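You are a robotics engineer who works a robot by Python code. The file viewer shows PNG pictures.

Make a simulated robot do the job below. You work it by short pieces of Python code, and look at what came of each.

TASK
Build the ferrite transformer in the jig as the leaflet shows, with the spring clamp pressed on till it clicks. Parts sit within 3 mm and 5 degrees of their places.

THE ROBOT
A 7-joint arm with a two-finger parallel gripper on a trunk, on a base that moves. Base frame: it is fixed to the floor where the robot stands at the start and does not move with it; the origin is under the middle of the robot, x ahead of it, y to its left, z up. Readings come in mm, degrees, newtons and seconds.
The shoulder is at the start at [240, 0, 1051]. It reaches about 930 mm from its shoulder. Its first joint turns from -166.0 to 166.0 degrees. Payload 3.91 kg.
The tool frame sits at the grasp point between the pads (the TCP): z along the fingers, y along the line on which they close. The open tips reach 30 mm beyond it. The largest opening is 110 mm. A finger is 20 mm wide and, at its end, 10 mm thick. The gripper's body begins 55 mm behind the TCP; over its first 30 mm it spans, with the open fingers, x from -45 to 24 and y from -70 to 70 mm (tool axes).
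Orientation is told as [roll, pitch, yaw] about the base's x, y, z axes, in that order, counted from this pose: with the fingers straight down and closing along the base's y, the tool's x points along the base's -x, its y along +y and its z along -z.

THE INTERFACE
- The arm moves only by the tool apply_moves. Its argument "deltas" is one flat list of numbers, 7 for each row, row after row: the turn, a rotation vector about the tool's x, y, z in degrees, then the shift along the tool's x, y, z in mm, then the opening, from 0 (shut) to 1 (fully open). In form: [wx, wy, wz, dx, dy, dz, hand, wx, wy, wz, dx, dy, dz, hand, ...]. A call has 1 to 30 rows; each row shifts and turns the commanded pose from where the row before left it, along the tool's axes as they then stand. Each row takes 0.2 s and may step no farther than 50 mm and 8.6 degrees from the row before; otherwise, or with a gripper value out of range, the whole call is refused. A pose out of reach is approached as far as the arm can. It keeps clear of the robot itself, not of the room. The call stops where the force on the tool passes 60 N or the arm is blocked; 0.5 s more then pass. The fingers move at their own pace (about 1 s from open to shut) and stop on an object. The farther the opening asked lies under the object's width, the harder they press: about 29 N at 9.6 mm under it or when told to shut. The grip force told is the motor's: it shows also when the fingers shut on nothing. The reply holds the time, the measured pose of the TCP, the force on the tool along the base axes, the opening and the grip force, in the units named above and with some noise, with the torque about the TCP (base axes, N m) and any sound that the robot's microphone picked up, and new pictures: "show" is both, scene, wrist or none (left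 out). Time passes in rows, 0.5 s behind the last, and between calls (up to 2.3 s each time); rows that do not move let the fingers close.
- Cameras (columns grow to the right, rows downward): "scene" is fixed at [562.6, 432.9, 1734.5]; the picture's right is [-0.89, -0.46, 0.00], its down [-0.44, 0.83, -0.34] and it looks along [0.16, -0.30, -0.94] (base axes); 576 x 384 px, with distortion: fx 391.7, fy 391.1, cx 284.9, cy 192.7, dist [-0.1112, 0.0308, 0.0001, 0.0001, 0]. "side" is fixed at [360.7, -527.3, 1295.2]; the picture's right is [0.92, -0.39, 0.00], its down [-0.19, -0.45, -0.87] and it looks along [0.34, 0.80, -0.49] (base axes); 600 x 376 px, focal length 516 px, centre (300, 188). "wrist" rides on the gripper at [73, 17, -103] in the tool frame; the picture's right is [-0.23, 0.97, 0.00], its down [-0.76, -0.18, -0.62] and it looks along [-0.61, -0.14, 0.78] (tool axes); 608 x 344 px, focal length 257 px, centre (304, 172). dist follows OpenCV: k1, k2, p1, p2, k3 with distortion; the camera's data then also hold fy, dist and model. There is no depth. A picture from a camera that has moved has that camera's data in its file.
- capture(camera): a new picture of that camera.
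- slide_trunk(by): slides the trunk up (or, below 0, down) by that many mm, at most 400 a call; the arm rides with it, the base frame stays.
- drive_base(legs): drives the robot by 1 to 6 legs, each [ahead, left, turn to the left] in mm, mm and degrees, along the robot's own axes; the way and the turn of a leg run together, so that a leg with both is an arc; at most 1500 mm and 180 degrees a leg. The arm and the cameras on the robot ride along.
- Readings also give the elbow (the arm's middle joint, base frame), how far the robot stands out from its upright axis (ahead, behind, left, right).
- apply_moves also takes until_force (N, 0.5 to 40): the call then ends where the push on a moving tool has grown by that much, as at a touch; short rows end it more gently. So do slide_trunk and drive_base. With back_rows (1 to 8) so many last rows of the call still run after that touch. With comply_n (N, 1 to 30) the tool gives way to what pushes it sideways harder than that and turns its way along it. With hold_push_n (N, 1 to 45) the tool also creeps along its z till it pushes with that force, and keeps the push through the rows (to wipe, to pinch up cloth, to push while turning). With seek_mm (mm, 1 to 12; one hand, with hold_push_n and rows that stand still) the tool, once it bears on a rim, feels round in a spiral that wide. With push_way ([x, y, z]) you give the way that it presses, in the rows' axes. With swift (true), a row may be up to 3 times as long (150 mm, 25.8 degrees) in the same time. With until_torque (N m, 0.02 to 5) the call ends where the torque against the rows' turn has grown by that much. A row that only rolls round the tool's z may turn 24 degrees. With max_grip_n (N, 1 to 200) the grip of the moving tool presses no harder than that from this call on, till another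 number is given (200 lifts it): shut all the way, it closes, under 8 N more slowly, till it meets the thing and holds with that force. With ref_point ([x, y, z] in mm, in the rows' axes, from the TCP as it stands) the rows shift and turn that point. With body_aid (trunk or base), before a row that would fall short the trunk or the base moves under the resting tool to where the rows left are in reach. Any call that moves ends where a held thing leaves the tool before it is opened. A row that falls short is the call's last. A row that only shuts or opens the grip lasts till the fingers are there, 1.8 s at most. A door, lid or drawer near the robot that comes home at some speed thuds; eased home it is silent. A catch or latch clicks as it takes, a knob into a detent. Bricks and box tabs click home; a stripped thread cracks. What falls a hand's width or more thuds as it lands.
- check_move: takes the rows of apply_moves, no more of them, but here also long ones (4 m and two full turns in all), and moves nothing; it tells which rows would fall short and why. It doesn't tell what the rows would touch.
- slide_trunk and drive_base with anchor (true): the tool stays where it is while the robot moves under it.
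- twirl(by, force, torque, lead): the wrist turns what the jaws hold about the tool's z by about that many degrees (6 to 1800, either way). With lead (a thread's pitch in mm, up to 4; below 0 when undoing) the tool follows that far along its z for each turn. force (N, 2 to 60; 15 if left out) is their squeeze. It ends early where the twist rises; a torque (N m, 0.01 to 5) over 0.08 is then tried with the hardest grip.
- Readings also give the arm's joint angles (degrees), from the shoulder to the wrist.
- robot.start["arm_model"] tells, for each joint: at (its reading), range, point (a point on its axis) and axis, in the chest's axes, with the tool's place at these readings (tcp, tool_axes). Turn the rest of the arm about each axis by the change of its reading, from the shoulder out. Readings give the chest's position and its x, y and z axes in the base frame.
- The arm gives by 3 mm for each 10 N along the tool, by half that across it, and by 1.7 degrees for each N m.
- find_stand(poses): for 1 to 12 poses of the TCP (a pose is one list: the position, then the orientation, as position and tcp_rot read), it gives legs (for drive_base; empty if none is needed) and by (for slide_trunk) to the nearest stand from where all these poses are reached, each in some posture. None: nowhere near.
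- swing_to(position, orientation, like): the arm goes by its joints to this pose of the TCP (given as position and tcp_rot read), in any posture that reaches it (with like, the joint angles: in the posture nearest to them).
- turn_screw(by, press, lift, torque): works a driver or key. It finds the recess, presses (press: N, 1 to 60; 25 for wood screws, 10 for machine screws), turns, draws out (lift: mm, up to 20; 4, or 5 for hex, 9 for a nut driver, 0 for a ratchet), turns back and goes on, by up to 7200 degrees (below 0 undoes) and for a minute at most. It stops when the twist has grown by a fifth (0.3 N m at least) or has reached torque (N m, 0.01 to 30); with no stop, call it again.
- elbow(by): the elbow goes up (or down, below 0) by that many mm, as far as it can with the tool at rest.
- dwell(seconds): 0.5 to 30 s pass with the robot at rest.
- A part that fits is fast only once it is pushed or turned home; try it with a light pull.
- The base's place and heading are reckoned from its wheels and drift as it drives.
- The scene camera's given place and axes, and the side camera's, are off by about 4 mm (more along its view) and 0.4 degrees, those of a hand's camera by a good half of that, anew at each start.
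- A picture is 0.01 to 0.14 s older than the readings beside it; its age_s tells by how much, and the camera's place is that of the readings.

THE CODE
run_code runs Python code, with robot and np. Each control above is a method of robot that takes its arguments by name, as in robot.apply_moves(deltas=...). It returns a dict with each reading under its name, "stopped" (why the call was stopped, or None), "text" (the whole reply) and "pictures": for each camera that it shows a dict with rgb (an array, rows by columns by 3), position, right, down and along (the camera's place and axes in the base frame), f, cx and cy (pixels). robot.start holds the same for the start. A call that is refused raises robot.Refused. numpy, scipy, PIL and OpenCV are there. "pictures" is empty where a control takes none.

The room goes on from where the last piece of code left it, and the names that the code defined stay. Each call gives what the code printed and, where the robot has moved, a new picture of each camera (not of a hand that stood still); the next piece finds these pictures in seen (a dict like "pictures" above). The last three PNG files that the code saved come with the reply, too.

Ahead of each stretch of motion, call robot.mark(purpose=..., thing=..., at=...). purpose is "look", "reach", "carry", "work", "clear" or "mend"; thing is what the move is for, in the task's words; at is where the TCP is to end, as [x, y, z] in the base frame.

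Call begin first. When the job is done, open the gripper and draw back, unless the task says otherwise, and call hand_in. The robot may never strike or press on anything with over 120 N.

Request:
begin()

```text
The code runs in /workdir/runs/start0.
time_s: 0.0
position: [448.9, 218.1, 1118.5]
tcp_rot: [0.0, 0.1, 0.0]
wrist_force: [0.1, 0.1, 0.3]
torque: [0.0, 0.0, -0.02]
gripper_width: 110.2
finger_force: 0.0
joint angles: [20.7, 107.4, -51.0, 122.8, -52.1, 110.0, -64.9]
elbow: [563.4, -93.5, 1180.9]
trunk travel left (down, up): [-566.0, 116.0]
robot x, y, heading: [2.9, 2.7, 0.2]
stands out: [641.0, 340.0, 340.0, 340.0]
chest position: [140.6, -0.2, 1051.1]
chest axes: [[1.0, 0.0, 0.0], [0.0, 1.0, 0.0], [0.0, 0.0, 1.0]]
at 0 s; pictures: scene, wrist, side
```

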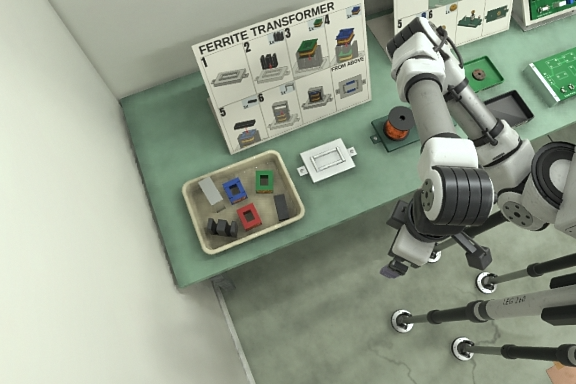

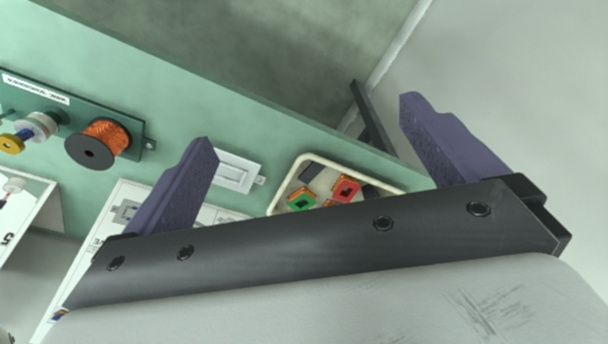

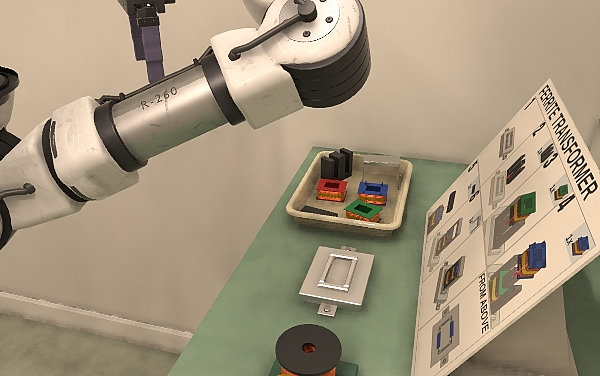

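```python
import cv2, numpy as np
from PIL import Image
print(robot.start.keys())
print(robot.start['text'])
P=robot.start['pictures']
for k,v in P.items():
    print(k,{a:(b if a!='rgb' else b.shape) for a,b in v.items()})
print(robot.start['arm_model'])
def avg(cam,n=12):
    ims=[]
    for i in range(n):
        r=robot.capture(camera=cam)
        p=r['pictures'][cam]
        ims.append(p['rgb'].astype(np.float32))
    p=dict(p); p['rgb']=np.mean(ims,0)
    return p
def crop(p,x0,y0,x1,y1,s,name):
    im=p['rgb'] if isinstance(p,dict) else p
    c=np.clip(im[y0:y1,x0:x1],0,255).astype(np.float32)
    c=cv2.resize(c,None,fx=s,fy=s,interpolation=cv2.INTER_CUBIC)
    Image.fromarray(np.clip(c,0,255).astype(np.uint8)).save(name)
S0=avg('scene'); D0=avg('side'); W0=avg('wrist')
crop(S0,185,0,385,160,6,'a.png')
crop(D0,405,70,600,376,4,'b.png')
crop(S0,170,130,370,265,6,'c.png')
```

```text
dict_keys(['stopped', 'text', 'time_s', 'position', 'tcp_rot', 'wrist_force', 'torque', 'gripper_width', 'finger_force', 'joint angles', 'elbow', 'trunk travel left (down, up)', 'robot x, y, heading', 'stands out', 'chest position', 'chest axes', 'pictures', 'arm_model'])
time_s: 0.0
position: [448.9, 218.1, 1118.5]
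tcp_rot: [0.0, 0.1, 0.0]
wrist_force: [0.1, 0.1, 0.3]
torque: [0.0, 0.0, -0.02]
gripper_width: 110.2
finger_force: 0.0
joint angles: [20.7, 107.4, -51.0, 122.8, -52.1, 110.0, -64.9]
elbow: [563.4, -93.5, 1180.9]
trunk travel left (down, up): [-566.0, 116.0]
robot x, y, heading: [2.9, 2.7, 0.2]
stands out: [641.0, 340.0, 340.0, 340.0]
chest position: [140.6, -0.2, 1051.1]
chest axes: [[1.0, 0.0, 0.0], [0.0, 1.0, 0.0], [0.0, 0.0, 1.0]]
scene {'position': array([ 562.6,  432.9, 1734.5]), 'right': array([-0.8866, -0.4624,  0.    ]), 'down': array([-0.4355,  0.835 , -0.3363]), 'along': array([ 0.1555, -0.2982, -0.9417]), 'f': 391.7, 'cx': 284.9, 'cy': 192.7, 'fy': 391.1, 'dist': array([-1.112e-01,  3.080e-02,  1.000e-04,  1.000e-04,  0.000e+00]), 'model': 'radial', 'age_s': 0.095, 'rgb': (384, 576, 3)}
wrist {'position': array([ 376.3,  233.9, 1222.1]), 'right': array([0.2273, 0.9738, 0.0013]), 'down': array([ 0.7596, -0.178 ,  0.6256]), 'along': array([ 0.6094, -0.1413, -0.7802]), 'f': 257.0, 'cx': 304.0, 'cy': 172.0, 'age_s': 0.114, 'rgb': (344, 608, 3)}
side {'position': array([ 360.7, -527.3, 1295.2]), 'right': array([ 0.9191, -0.3939,  0.    ]), 'down': array([-0.1919, -0.4478, -0.8733]), 'along': array([ 0.344 ,  0.8027, -0.4871]), 'f': 516.5, 'cx': 300.0, 'cy': 188.0, 'age_s': 0.086, 'rgb': (376, 600, 3)}
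{'at': [20.75, 107.44, -51.01, 122.78, -52.13, 110.02, -64.85], 'range': [[-164.0, 164.0], [-66.0, 124.0], [-147.0, 147.0], [2.0, 147.0], [-164.0, 164.0], [-115.0, 115.0], [-172.0, 172.0]], 'point': [[100.0, 0.0, 100.0], [100.0, 0.0, 0.0], [196.4, -36.5, 32.4], [424.7, -93.7, 129.1], [407.0, 9.4, 188.9], [309.1, 217.6, 272.7], [309.1, 217.6, 202.7]], 'axis': [[0.0, 0.0, -1.0], [-0.3543, -0.9351, 0.0], [0.8921, -0.338, 0.2998], [-0.4408, -0.5058, 0.7415], [-0.3997, 0.8503, 0.3424], [-0.905, -0.4253, -0.0003], [0.0002, 0.0002, -1.0]], 'slides': [False, False, False, False, False, False, False], 'tcp': [309.2, 217.6, 67.7], 'tool_axes': [[-1.0, -0.0004, -0.0002], [-0.0004, 1.0, 0.0002], [0.0002, 0.0002, -1.0]]}
at 0 s; pictures: a.png, b.png, c.png
```

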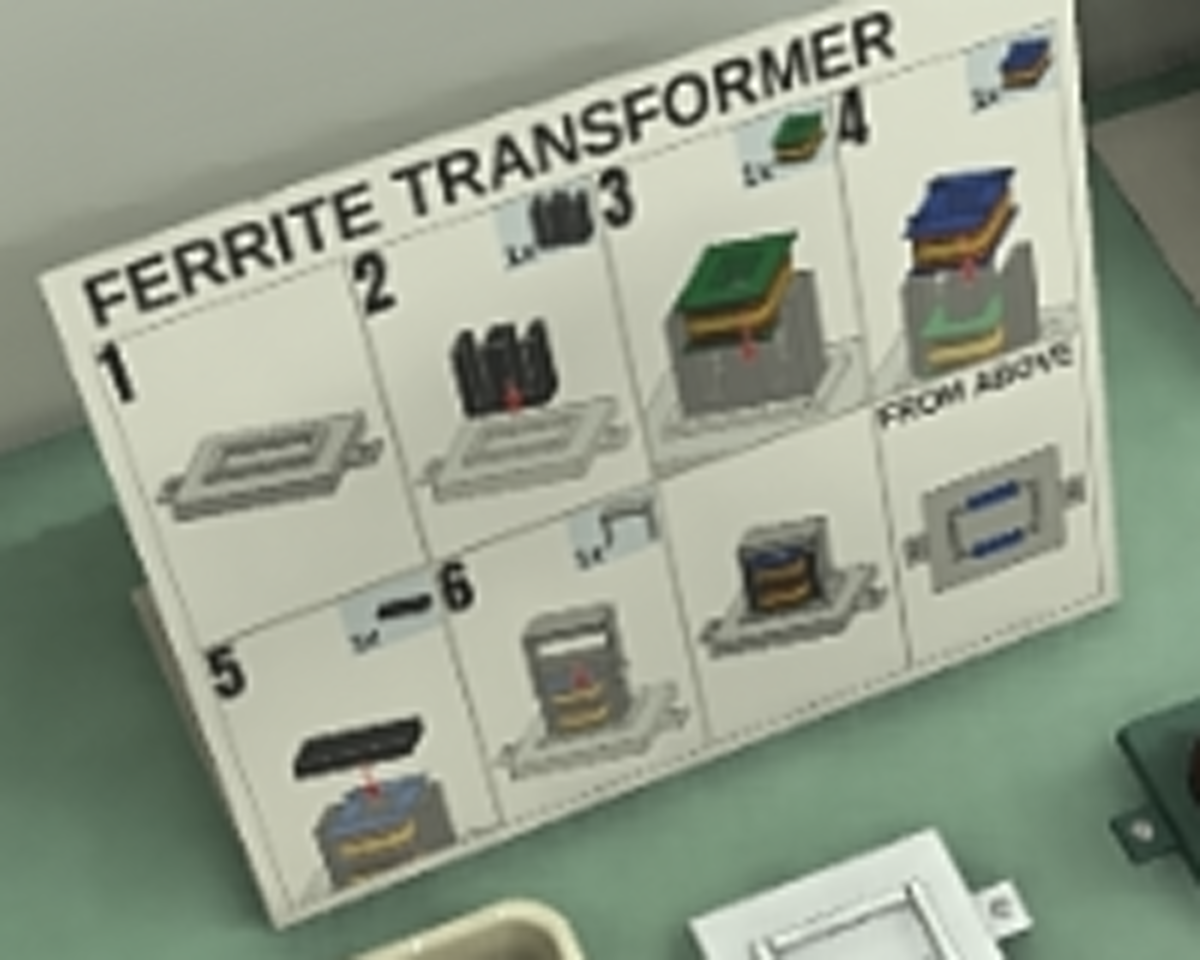

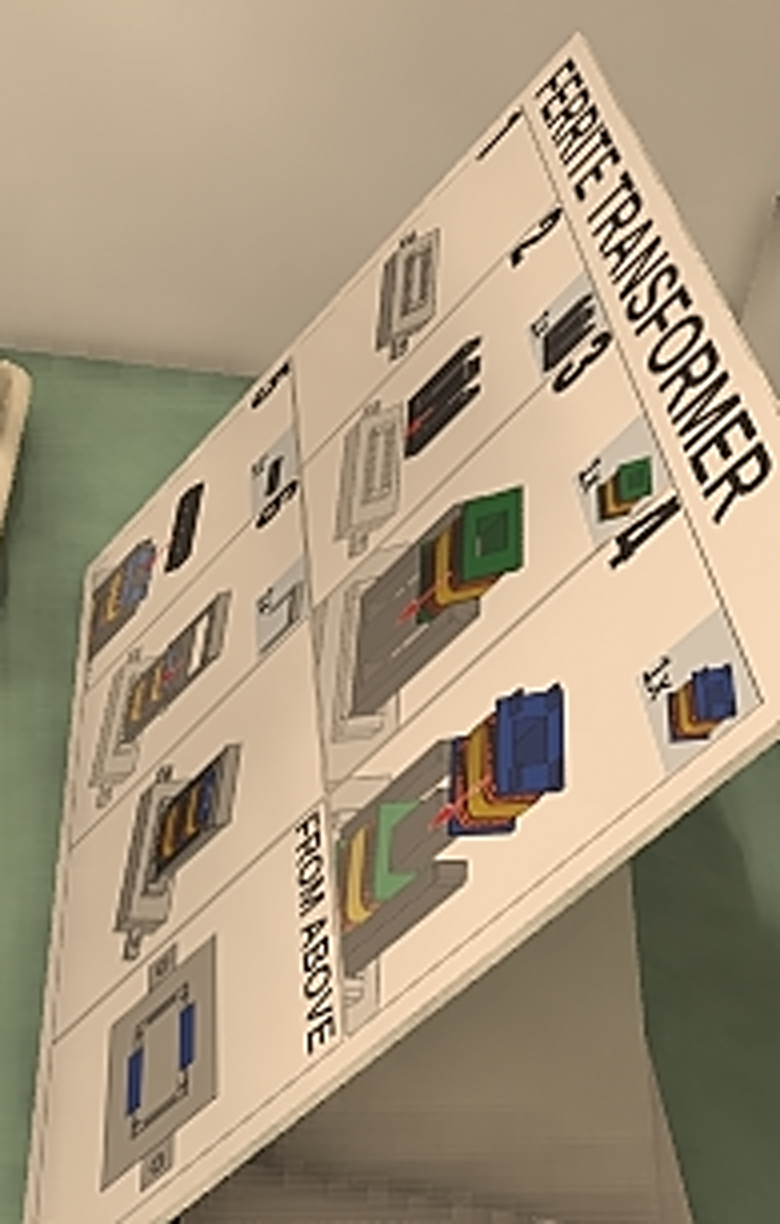

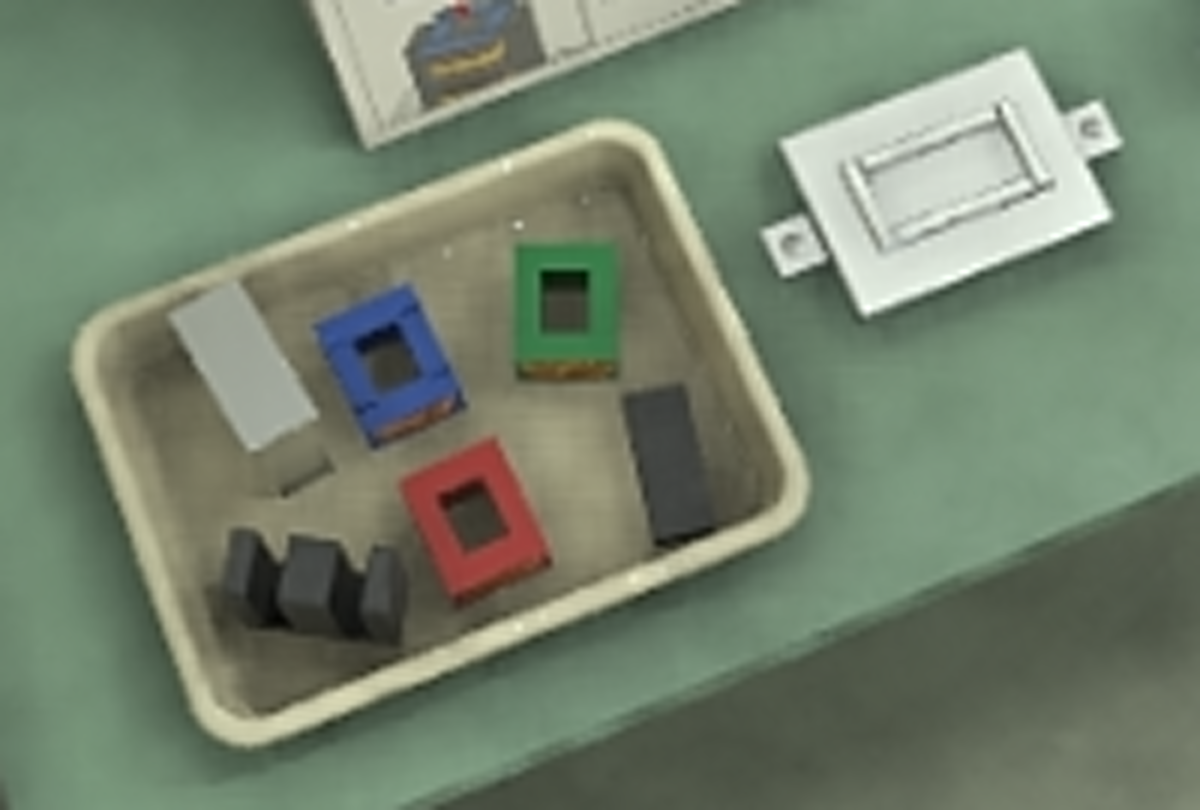

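```python
crop(D0,280,135,420,240,9,'a.png')
crop(D0,285,235,390,325,10,'b.png')
# rectify leaflet from side
src=np.float32([[405+523/4,70+108/4],[405+763/4,70+703/4],[405+52/4,70+1042/4],[405+91/4,70+572/4]])
# top-left, top-right, bottom of col 3/4 boundary, bottom-left
dst=np.float32([[20,60],[1420,60],[1070,860],[20,860]])
H=cv2.getPerspectiveTransform(src-0.4,dst)
Image.fromarray(np.clip(cv2.warpPerspective(D0['rgb'],H,(1450,900),flags=cv2.INTER_CUBIC),0,255).astype(np.uint8)).save('c.png')
```

```text
at 0 s; pictures: a.png, b.png, c.png
```

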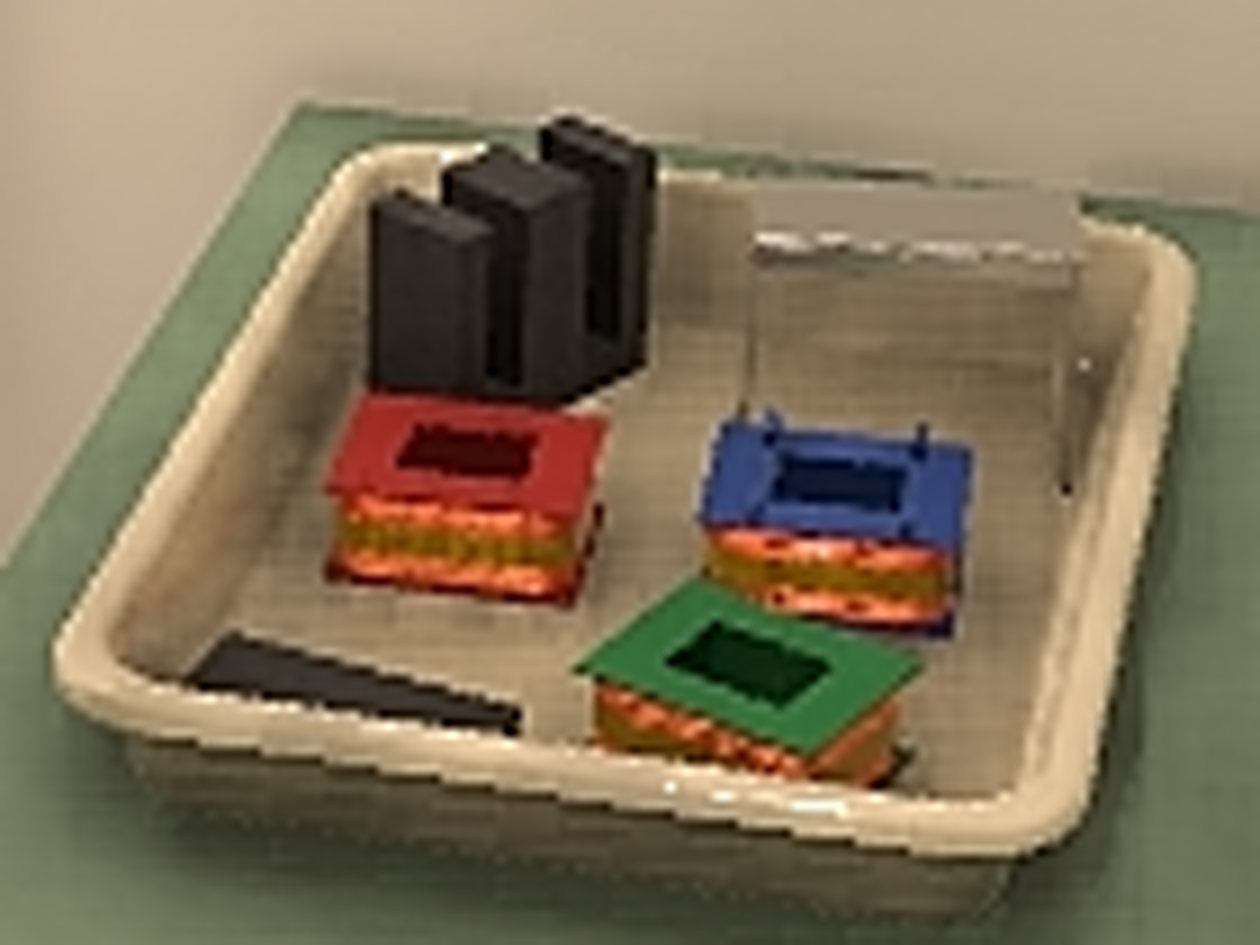

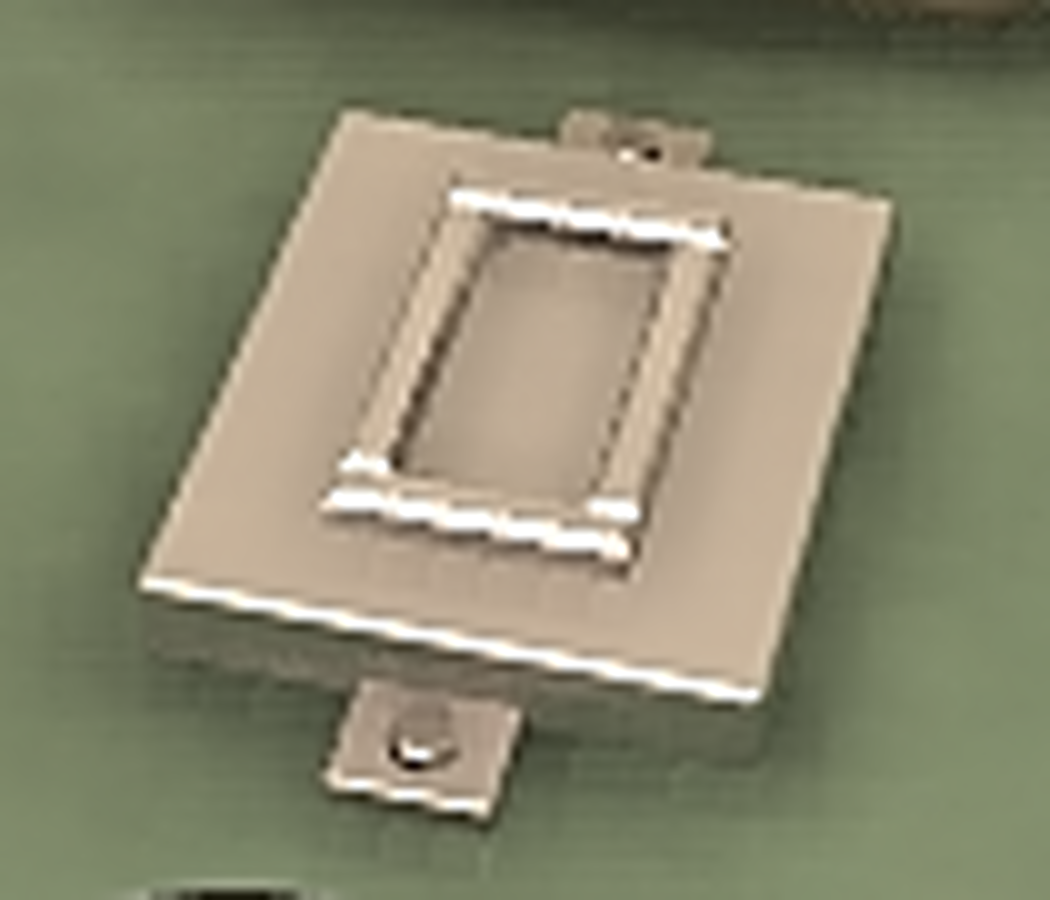

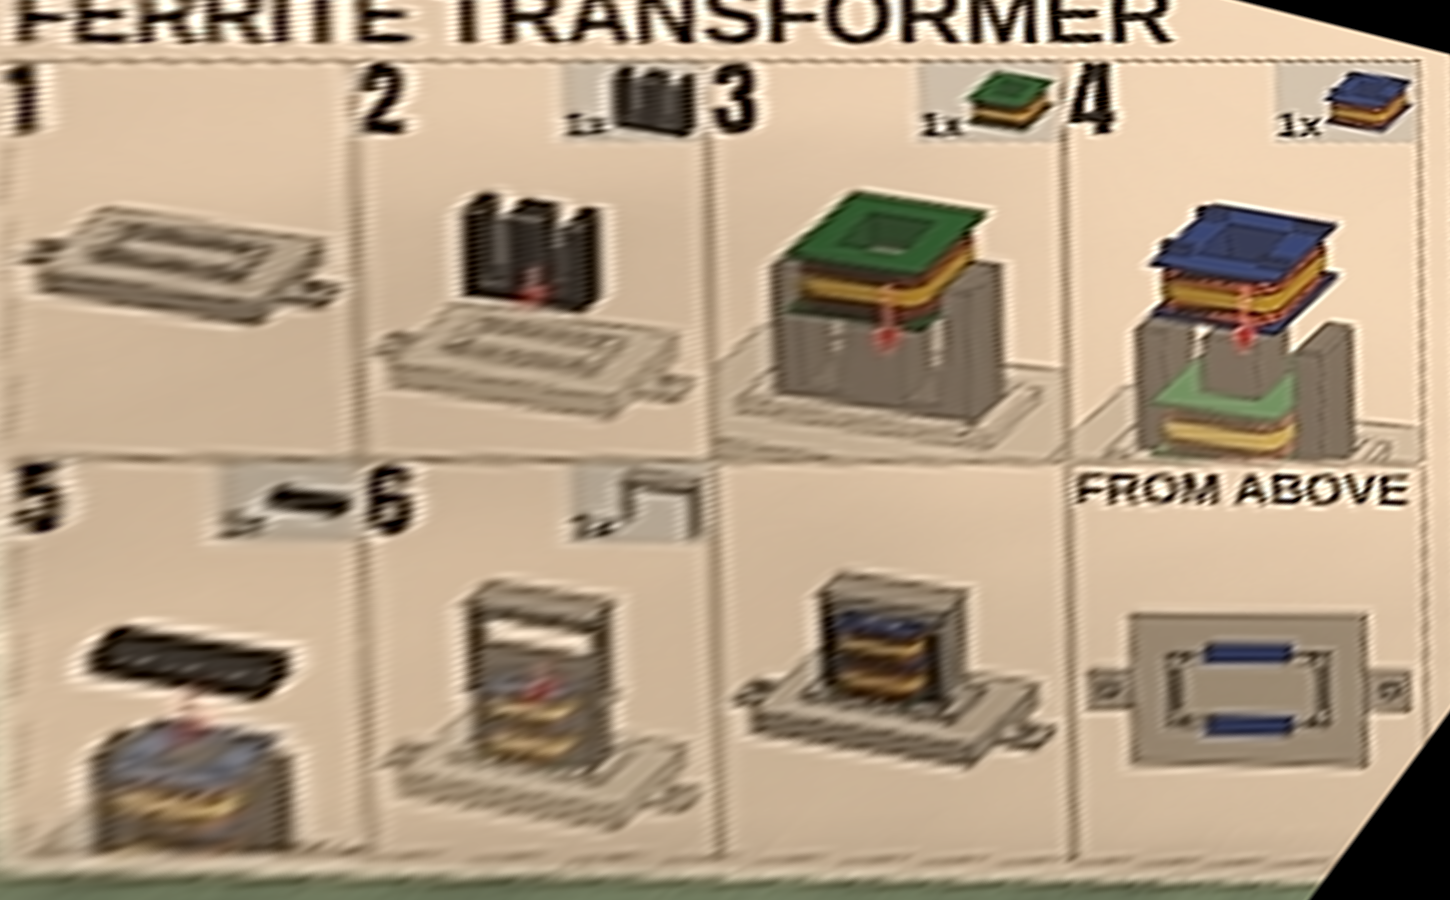

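```python
from scipy.spatial.transform import Rotation as Rot
from scipy.optimize import least_squares
np.set_printoptions(precision=2,suppress=True,linewidth=160)
def Rc(p):
    M=np.array([p['right'],p['down'],p['along']]); U,_,V=np.linalg.svd(M); return U@V
def proj(p,X):
    X=np.atleast_2d(np.array(X,float)); c=(X-p['position'])@Rc(p).T
    x=c[:,0]/c[:,2]; y=c[:,1]/c[:,2]
    if 'dist' in p:
        k1,k2,p1,p2,k3=p['dist']; r2=x*x+y*y; d=1+k1*r2+k2*r2**2+k3*r2**3
        x,y=x*d+2*p1*x*y+p2*(r2+2*x*x), y*d+p1*(r2+2*y*y)+2*p2*x*y
    return np.stack([p['f']*x+p['cx'],p.get('fy',p['f'])*y+p['cy']],1)
def ray(p,uv):
    x=(uv[0]-p['cx'])/p['f']; y=(uv[1]-p['cy'])/p.get('fy',p['f'])
    if 'dist' in p:
        k1,k2,p1,p2,k3=p['dist']; x0,y0=x,y
        for i in range(20):
            r2=x*x+y*y; d=1+k1*r2+k2*r2**2
            x,y=(x0-2*p1*x*y-p2*(r2+2*x*x))/d,(y0-p1*(r2+2*y*y)-2*p2*x*y)/d
    d=Rc(p).T@np.array([x,y,1.]); return d/np.linalg.norm(d)
def onz(p,uv,z):
    d=ray(p,uv); return p['position']+d*(z-p['position'][2])/d[2]
def tri(obs):
    A=np.zeros((3,3)); b=np.zeros(3)
    for p,uv in obs:
        d=ray(p,uv); M=np.eye(3)-np.outer(d,d); A+=M; b+=M@p['position']
    X=np.linalg.solve(A,b)
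    return X,[ (proj(p,X)[0]-uv).round(1) for p,uv in obs]
sc=lambda X,Y:np.array([170+X/6,130+Y/6])
sd=lambda X,Y:np.array([280+X/9,135+Y/9])
sj=lambda X,Y:np.array([285+X/10,235+Y/10])
pairs={
'jig_a':(sc(777,143),sj(893,203)),'jig_b':(sc(1023,47),sj(762,700)),'jig_c':(sc(1113,212),sj(138,582)),'jig_d':(sc(864,315),sj(345,110)),
'scr1':(sc(793,243),sj(635,147)),'scr2':(sc(1092,126),sj(421,730)),
'g1':(sc(516,243),sd(925,660)),'g2':(sc(617,243),sd(812,753)),'g3':(sc(617,361),sd(575,668)),'g4':(sc(515,361),sd(703,578)),
'b1':(sc(313,326),sd(975,448)),'b2':(sc(408,283),sd(960,546)),'b3':(sc(461,389),sd(697,521)),'b4':(sc(366,434),sd(727,421)),
'r1':(sc(399,483),sd(612,418)),'r2':(sc(494,436),sd(582,516)),'r3':(sc(548,548),sd(324,489)),'r4':(sc(451,594),sd(367,390)),
'c1':(sc(168,317),sd(1080,195)),'c2':(sc(235,279),sd(1085,250)),'c3':(sc(319,414),sd(752,236)),'c4':(sc(251,452),sd(757,182)),
'i1':(sc(623,394),sd(522,707)),'i4':(sc(655,543),sd(232,632)),
'e_mid':(sc(308,567),sd(516,174)),'e_far':(sc(240,563),sd(598,137)),'e_near':(sc(378,578),sd(432,217)),
}
for k,(a,b) in pairs.items():
    print(k,*tri([(S0,a),(D0,b)]))
crop(W0,190,130,420,230,6,'a.png')
```

```text
jig_a [728.59  28.42 809.65] [array([0.7, 0.9]), array([ 1.8, -0.5])]
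jig_b [653.56 -63.88 810.11] [array([0.7, 0.8]), array([ 1.9, -0.5])]
jig_c [584.89  -9.   811.04] [array([1., 1.]), array([ 2.5, -0.5])]
jig_d [659.62  83.16 810.77] [array([0.8, 0.9]), array([ 1.9, -0.4])]
scr1 [702.36  64.73 803.57] [array([0.7, 0.8]), array([ 1.7, -0.4])]
scr2 [610.78 -45.62 804.71] [array([0.8, 0.8]), array([ 2. , -0.5])]
g1 [802.32 126.63 823.13] [array([0.8, 1. ]), array([ 1.7, -0.6])]
g2 [765.13 106.58 822.55] [array([0.7, 0.8]), array([ 1.6, -0.5])]
g3 [739.72 153.06 821.47] [array([0.9, 1. ]), array([ 1.9, -0.5])]
g4 [777.79 172.51 822.32] [array([0.7, 0.8]), array([ 1.3, -0.4])]
b1 [858.85 198.47 822.13] [array([0.9, 1.2]), array([ 1.9, -0.7])]
b2 [833.39 163.4  822.45] [array([0.9, 1.1]), array([ 1.9, -0.6])]
b3 [790.06 194.13 822.02] [array([1.1, 1.3]), array([ 2.2, -0.7])]
b4 [815.63 228.99 822.39] [array([0.9, 1.1]), array([ 1.7, -0.5])]
r1 [793.67 240.61 821.83] [array([0.8, 0.9]), array([ 1.5, -0.5])]
r2 [768.65 205.32 821.88] [array([1. , 1.1]), array([ 1.9, -0.5])]
r3 [725.51 236.85 821.65] [array([1.3, 1.3]), array([ 2.3, -0.6])]
r4 [751.13 271.58 822.51] [array([1.1, 1.2]), array([ 1.9, -0.5])]
c1 [901.39 231.42 858.73] [array([0.8, 1.1]), array([ 1.5, -0.6])]
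c2 [885.41 205.23 860.41] [array([0.8, 1. ]), array([ 1.5, -0.6])]
c3 [825.26 239.12 860.18] [array([1. , 1.3]), array([ 1.9, -0.7])]
c4 [841.29 264.88 858.63] [array([1.1, 1.3]), array([ 2. , -0.7])]
i1 [732.85 161.15 809.54] [array([0.9, 1. ]), array([ 1.9, -0.5])]
i4 [691.74 211.32 808.46] [array([0.8, 0.8]), array([ 1.5, -0.4])]
e_mid [797.93 294.23 855.84] [array([1.3, 1.4]), array([ 2.1, -0.7])]
e_far [823.07 304.9  855.44] [array([1. , 1.2]), array([ 1.8, -0.6])]
e_near [772.48 284.92 854.16] [array([1.2, 1.3]), array([ 2. , -0.6])]
at 0 s; pictures: a.png
```

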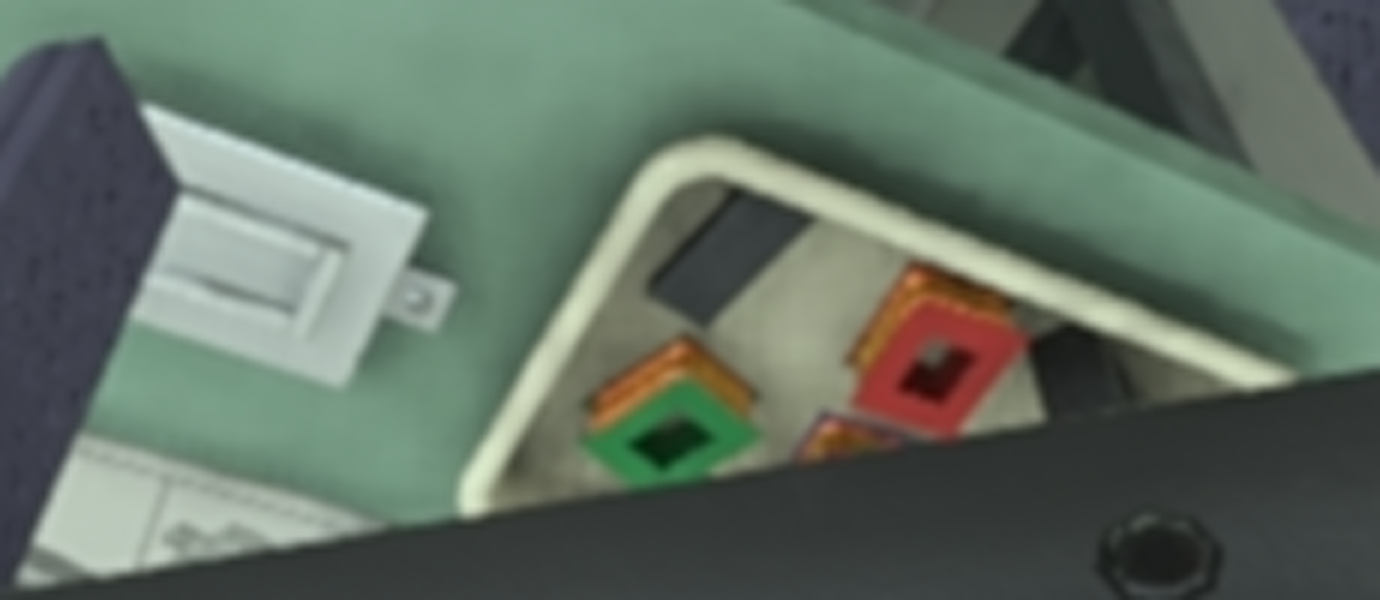

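```python
sl=lambda X,Y:np.array([185+X/6,Y/6]); dl=lambda X,Y:np.array([405+X/4,70+Y/4])
print('leaf TL',*tri([(S0,sl(38,275)),(D0,dl(580,32))]))
print('leaf BL',*tri([(S0,sl(278,927)),(D0,dl(84,570))]))
print('leaf BR',onz(S0,sl(1120,600),800))
print('spool',*tri([(S0,np.array([400.5,118])),(D0,np.array([308,349]))]))
for n,a,b in [('t1',sc(85,335),sd(1180,245)),('t2',sc(635,128),sd(1060,835)),('t3',sc(800,510),sd(70,690)),('t4',sc(222,735),sd(375,152))]:
    print(n,*tri([(S0,a),(D0,b)]))
R0=np.diag([-1.,1,-1])
def Rof(rpy): return Rot.from_euler('xyz',rpy,degrees=True).as_matrix()@R0
poses=[[798,294,860,0,0,21.5],[657,10,870,0,0,51],[771,140,835,0,0,28.6],[824,196,835,0,0,54.7],[702,178,832,0,0,-50.7],[702,178,832,0,0,129.3],[863,235,870,0,0,-29.3],[863,235,960,0,0,-29.3]]
print(robot.find_stand(poses=poses))
# orthophoto of the tray from scene at different heights
def ortho(p,z,x0,x1,y0,y1,s):
    xs=np.arange(x1,x0,-1/s); ys=np.arange(y1,y0,-1/s)
    Y,X=np.meshgrid(ys,xs); uv=proj(p,np.stack([X.ravel(),Y.ravel(),np.full(X.size,z)],1)).reshape(*X.shape,2).astype(np.float32)-0.5
    return np.clip(cv2.remap(p['rgb'].astype(np.float32),uv[...,0],uv[...,1],cv2.INTER_CUBIC),0,255).astype(np.uint8)
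Image.fromarray(ortho(S0,820,560,960,-80,380,2.5)).save('a.png')
g=np.clip(S0['rgb']*2.2,0,255); crop(g,200,212,245,245,24,'b.png')
g=np.clip(D0['rgb']*2.2,0,255); crop(g,315,143,360,185,24,'c.png')
```

```text
leaf TL [1004.09   18.34 1064.39] [array([0.6, 1.4]), array([ 1.9, -1.2])]
leaf BL [886.02 110.79 803.69] [array([1. , 1.3]), array([ 2.2, -0.8])]
leaf BR [ 629.07 -220.52  800.  ]
spool [ 533.33 -157.47  867.11] [array([1.3, 1.1]), array([ 3.9, -0.8])]
t1 [939.8  247.39 831.44] [array([0.5, 0.6]), array([ 0.9, -0.4])]
t2 [784.71  56.98 828.22] [array([0., 0.]), array([ 0.1, -0. ])]
t3 [643.22 176.63 826.32] [array([1.1, 1. ]), array([ 2. , -0.4])]
t4 [798.89 364.72 830.9 ] [array([1.7, 1.8]), array([ 2.6, -0.8])]
{'stopped': None, 'text': 'legs: [[75.0, 75.0, 0.0]]\nby: 0.0', 'legs': [[75.0, 75.0, 0.0]], 'by': 0.0, 'pictures': {}}
at 0 s; pictures: scene, wrist, side, a.png, b.png, c.png
```

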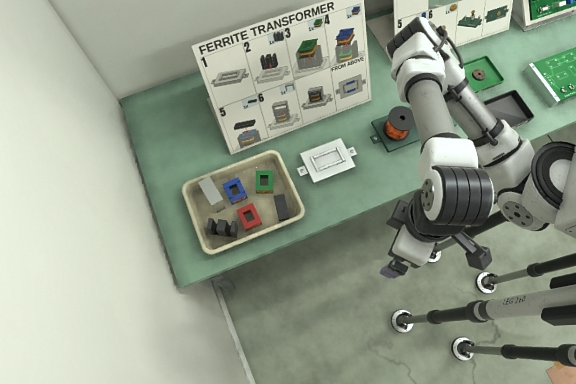

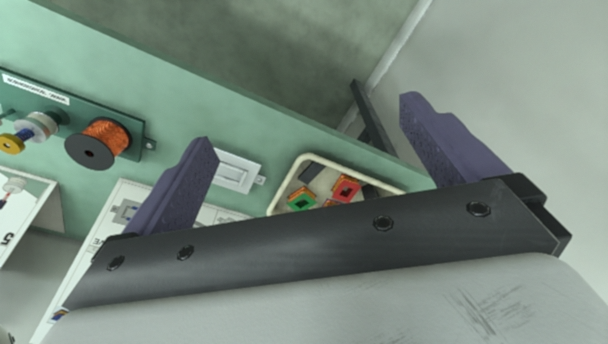

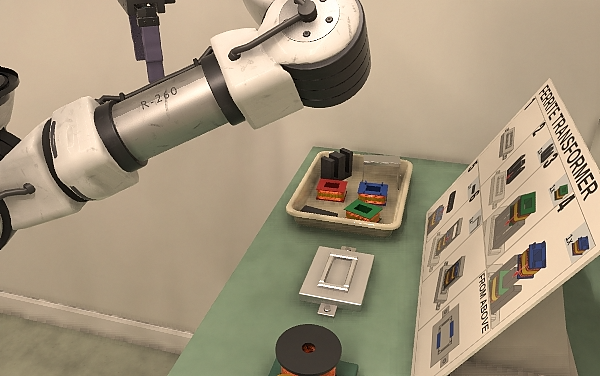

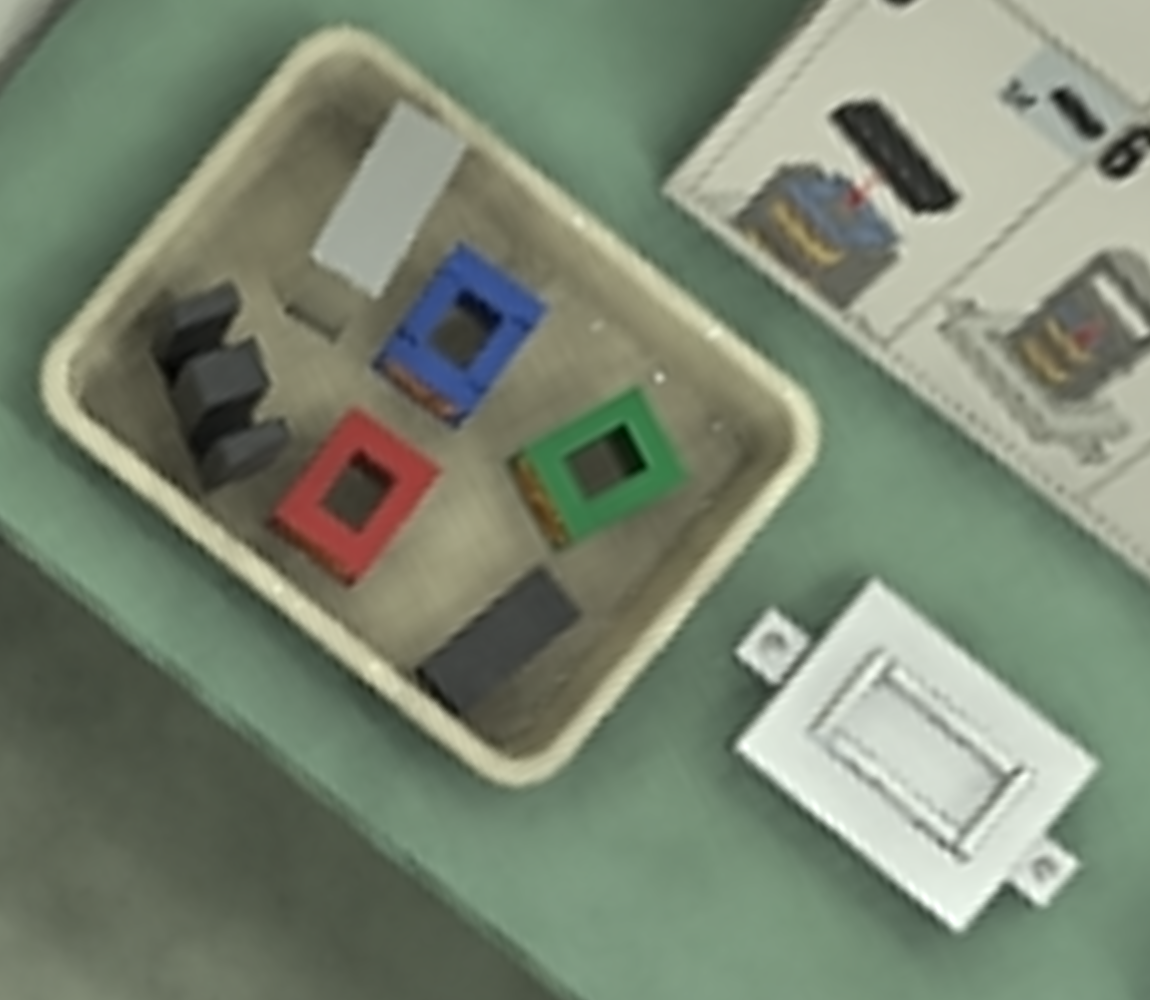

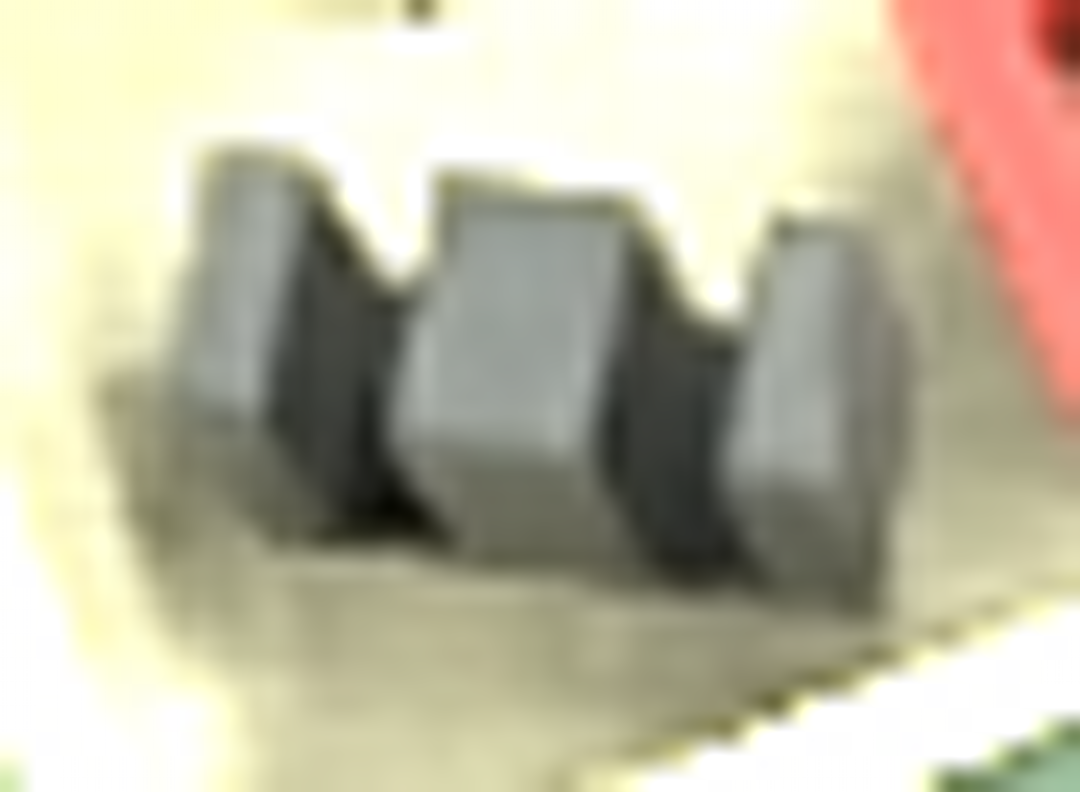

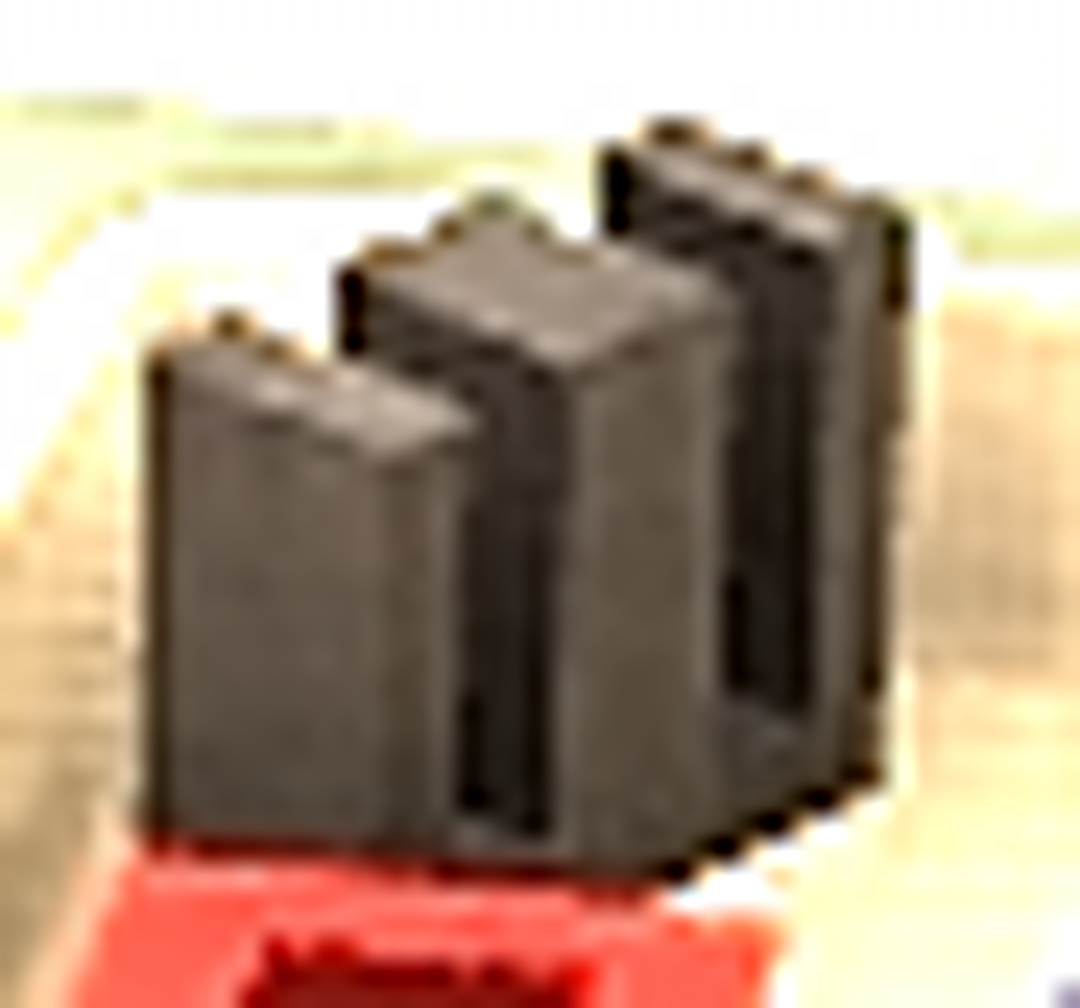

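```python
for p in poses:
    print(p, robot.find_stand(poses=[p])['text'].replace('\n',' '))
AM=robot.start['arm_model']
def fk(q,chest=np.array([140.6,-0.2,1051.1])):
    R=np.eye(3); t=np.zeros(3); pts=[]
    for i in range(7):
        a=np.array(AM['axis'][i]); a=a/np.linalg.norm(a); p=np.array(AM['point'][i])
        pts.append(R@p+t+chest)
        Ri=Rot.from_rotvec(a*np.radians(q[i]-AM['at'][i])).as_matrix()
        t=t+R@(p-Ri@p); R=R@Ri
    return R@np.array(AM['tcp'])+t+chest, R@np.array(AM['tool_axes']).T, pts
def rel(p0,Ra,p1,Rb,h):
    return list(np.degrees(Rot.from_matrix(Ra.T@Rb).as_rotvec()))+list(Ra.T@(np.array(p1)-np.array(p0)))+[h]
p0=np.array(robot.start['position']); Ra=Rof(robot.start['tcp_rot'])
seq=[[798,294,930,21.5],[798,294,860,21.5],[798,294,930,21.5],[657,10,930,51],[657,10,870,51],[657,10,920,51],[771,140,900,28.6],[771,140,835,28.6],[824,196,930,54.7],[824,196,835,54.7],[702,178,900,-50.7],[702,178,832,-50.7],[657,10,920,51],[863,235,930,-29.3],[863,235,870,-29.3],[863,235,950,-29.3],[657,10,970,51]]
rows=[]
for s in seq:
    Rb=Rof([0,0,s[3]]); rows+=rel(p0,Ra,s[:3],Rb,0.5); p0=np.array(s[:3]); Ra=Rb
print(robot.check_move(deltas=[float(x) for x in rows]))
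```

```text
[798, 294, 860, 0, 0, 21.5] legs: [[75.0, 0.0, 0.0]] by: 0.0
[657, 10, 870, 0, 0, 51] legs: [] by: 0.0
[771, 140, 835, 0, 0, 28.6] legs: [] by: 0.0
[824, 196, 835, 0, 0, 54.7] legs: [[75.0, 0.0, 0.0]] by: 0.0
[702, 178, 832, 0, 0, -50.7] legs: [] by: 0.0
[702, 178, 832, 0, 0, 129.3] legs: [] by: 0.0
[863, 235, 870, 0, 0, -29.3] legs: [[75.0, 75.0, 0.0]] by: 0.0
[863, 235, 960, 0, 0, -29.3] legs: [[75.0, 75.0, 0.0]] by: 0.0
{'stopped': None, 'text': 'would fall short: row 9, 10 (row 9: joint 7 at its end (1 is at the shoulder); short by 25.0 mm and 5.0 degrees; another posture of the arm reaches the last pose; with body_aid the robot looks for a place from which the rows are in reach)', 'would fall short': 'row 9, 10 (row 9: joint 7 at its end (1 is at the shoulder); short by 25.0 mm and 5.0 degrees; another posture of the arm reaches the last pose; with body_aid the robot looks for a place from which the rows are in reach)', 'pictures': {}}
at 0 s; pictures: scene, wrist, side
```

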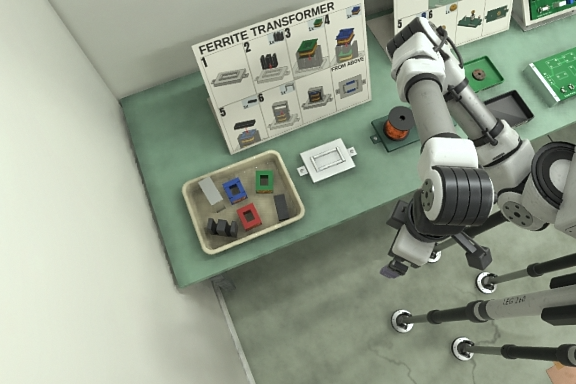

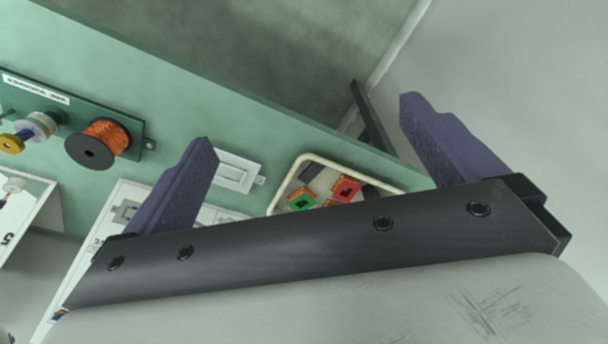

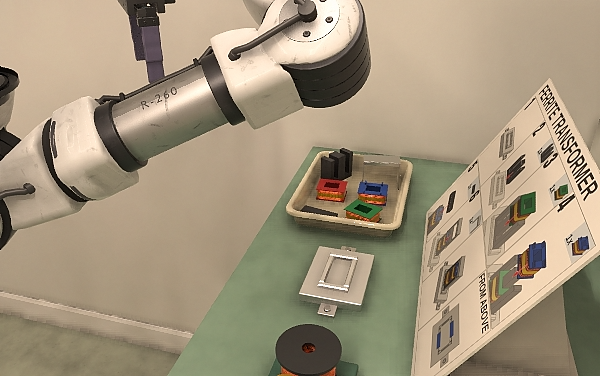

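```python
for uv,z in [((178,288),800),((120,98),800),((215,285),0),((248,384),0)]:
    X=onz(S0,uv,z); print(X, (X[:2]-[798,294])@np.array([np.cos(np.radians(51)),np.sin(np.radians(51))]))
p0=np.array(robot.start['position']); Ra=Rof(robot.start['tcp_rot'])
seq=[[798,294,915,-158.5],[798,294,860,-158.5],[798,294,930,-158.5],[657,10,930,-129],[657,10,870,-129],[657,10,920,-129],[771,140,900,-151.4],[771,140,835,-151.4],[824,196,930,-125.3],[824,196,835,-125.3],[702,178,900,-50.7],[702,178,832,-50.7],[657,10,920,-129],[863,235,930,-209.3],[863,235,870,-209.3],[863,235,950,-209.3],[657,10,970,-129]]
rows=[]
for s in seq:
    Rb=Rof([0,0,s[3]]); rows+=rel(p0,Ra,s[:3],Rb,0.5); p0=np.array(s[:3]); Ra=Rb
print(robot.check_move(deltas=[float(x) for x in rows])['text'])

ST={'p':np.array(robot.start['position'],float),'R':Rof(robot.start['tcp_rot']),'h':1.0,'last':robot.start}
def yawof(R): return Rot.from_matrix(R@R0).as_euler('xyz',degrees=True)
def rounded(pts,r):
    pts=[np.array(p,float) for p in pts]; out=[pts[0]]
    for i in range(1,len(pts)-1):
        a,b,c=pts[i-1],pts[i],pts[i+1]; la=np.linalg.norm(b-a); lc=np.linalg.norm(c-b)
        ri=r[i-1] if hasattr(r,'__len__') else r
        A=b+(a-b)/la*min(ri,la*(0.9 if i==1 else 0.5)); C=b+(c-b)/lc*min(ri,lc*(0.9 if i==len(pts)-2 else 0.5))
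        for t in np.linspace(0,1,25): out.append((1-t)**2*A+2*t*(1-t)*b+t*t*C)
    out.append(pts[-1]); return np.array(out)
def ease(t,a=0.3):
    t=np.clip(t,0,1); v=1/(1-a)
    return np.where(t<a,v*t*t/(2*a),np.where(t>1-a,1-v*(1-t)**2/(2*a),v*(t-a/2)))
def plan(way,rpy=None,h=None,n=10,r=30,rw=(0,1),hw=(0,1),a=0.3,ra=0.2):
    pts=rounded([ST['p']]+list(way),r); s=np.r_[0,np.cumsum(np.linalg.norm(np.diff(pts,axis=0),axis=1))]
    t=np.arange(1,n+1)/n; d=ease(t,a)*s[-1]
    Pp=np.stack([np.interp(d,s,pts[:,k]) for k in range(3)],1)
    Rb=ST['R'] if rpy is None else Rof(rpy); w=Rot.from_matrix(ST['R'].T@Rb).as_rotvec()
    fr=ease((t-rw[0])/(rw[1]-rw[0]),ra); Rs=[ST['R']@Rot.from_rotvec(w*f).as_matrix() for f in fr]
    h=ST['h'] if h is None else h
    hs=ST['h']+(h-ST['h'])*np.clip((t-hw[0])/(hw[1]-hw[0]),0,1)
    rows=[]; p,R=ST['p'],ST['R']
    for i in range(n):
        rows.append(rel(p,R,Pp[i],Rs[i],hs[i])); p,R=Pp[i],Rs[i]
    rows=np.array(rows)
    return dict(rows=rows,P=Pp,Rs=Rs,h=h,mx=(np.linalg.norm(rows[:,:3],axis=1).max(),np.linalg.norm(rows[:,3:6],axis=1).max()))
def run(pl,quiet=False,**kw):
    r=robot.apply_moves(deltas=[float(x) for x in pl['rows'].ravel()],**kw)
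    ST['p']=pl['P'][-1].copy(); ST['R']=pl['Rs'][-1]; ST['h']=pl['h']; ST['last']=r
    if r['stopped']:
        ST['p']=np.array(r['position'],float); ST['R']=Rof(r['tcp_rot'])
    if not quiet: print(r['text']); print('cmd',ST['p'],yawof(ST['R']))
    return r
pl=plan([[798,294,965],[798,294,915]],[0,0,-158.5],h=46/110,n=23,r=70,a=0.25,ra=0.15)
print(pl['mx']); print(robot.check_move(deltas=[float(x) for x in pl['rows'].ravel()])['text'])
print(robot.capture(camera='wrist').keys())
```

```text
[830.14 466.09 800.  ] 153.96503516075705
[1267.14   99.76  800.  ] 144.29193480155666
[921.61 405.93   0.  ] 164.7767492890295
[597.69 692.57   0.  ] 183.69002747698983
every row is in reach
(np.float64(8.10741730353082), np.float64(24.747856842486932))
every row is in reach
dict_keys(['stopped', 'text', 'taken', 'pictures'])
at 0 s; pictures: scene, wrist, side
```

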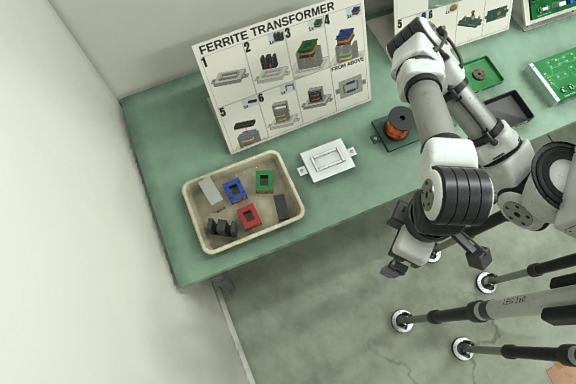

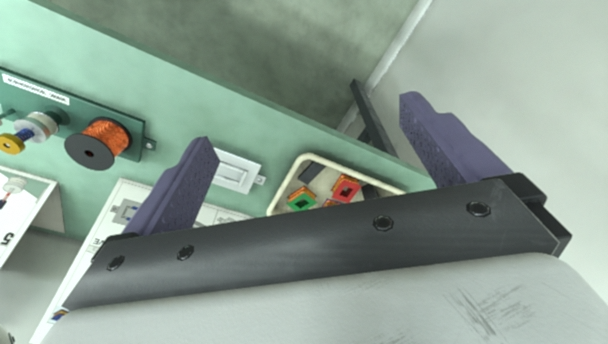

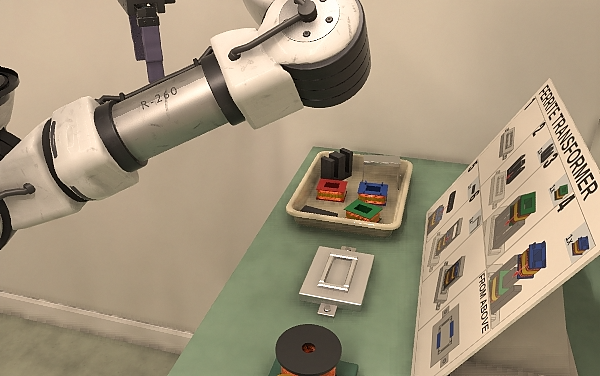

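```python
robot.mark(purpose='reach',thing='ferrite E core',at=[798,294,862])
r=run(pl)
V={}
def snap(name,n=8):
    V[name]={c:avg(c,n) for c in ('wrist','scene','side')}
    V[name]['r']={k:v for k,v in ST['last'].items() if k!='pictures'}
    return V[name]
v=snap('E_hover')
crop(v['wrist'],0,0,608,344,2.5,'a.png')
print({k:x for k,x in v['wrist'].items() if k!='rgb'})
for i in range(4):
    p=robot.capture(camera='wrist')['pictures']['wrist']; print(p['position'],p['along']*1000)
```

```text
time_s: 5.0
position: [798.3, 293.7, 916.6]
tcp_rot: [0.1, 0.0, -158.6]
wrist_force: [0.4, 0.5, -0.8]
torque: [0.02, 0.0, -0.03]
gripper_width: 45.9
finger_force: 0.0
joint angles: [6.1, 103.7, -99.0, 68.3, -74.0, 87.0, 39.1]
elbow: [592.6, -0.7, 1130.7]
joints allow a turn about the tool's z of: [140.0, -210.0]
trunk travel left (down, up): [-566.0, 116.0]
robot x, y, heading: [2.9, 2.7, 0.2]
stands out: [897.0, 340.0, 356.0, 340.0]
chest position: [140.6, -0.2, 1050.8]
chest axes: [[1.0, 0.0, 0.0], [0.0, 1.0, 0.0], [0.0, 0.0, 1.0]]
cmd [798. 294. 915.] [   0.     0.  -158.5]
{'position': array([ 872.7,  304.9, 1018.6]), 'right': array([ 0.15, -0.99,  0.  ]), 'down': array([-0.77, -0.11,  0.62]), 'along': array([-0.62, -0.09, -0.78]), 'f': 257.0, 'cx': 304.0, 'cy': 172.0, 'age_s': 0.111}
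[ 872.7  304.9 1018.6] [-616.1  -93.3 -782.2]
[ 872.7  304.9 1018.6] [-616.1  -93.3 -782.2]
[ 872.7  304.9 1018.6] [-616.1  -93.3 -782.2]
[ 872.7  304.9 1018.6] [-616.1  -93.3 -782.2]
at 5 s; pictures: scene, wrist, side, a.png
```

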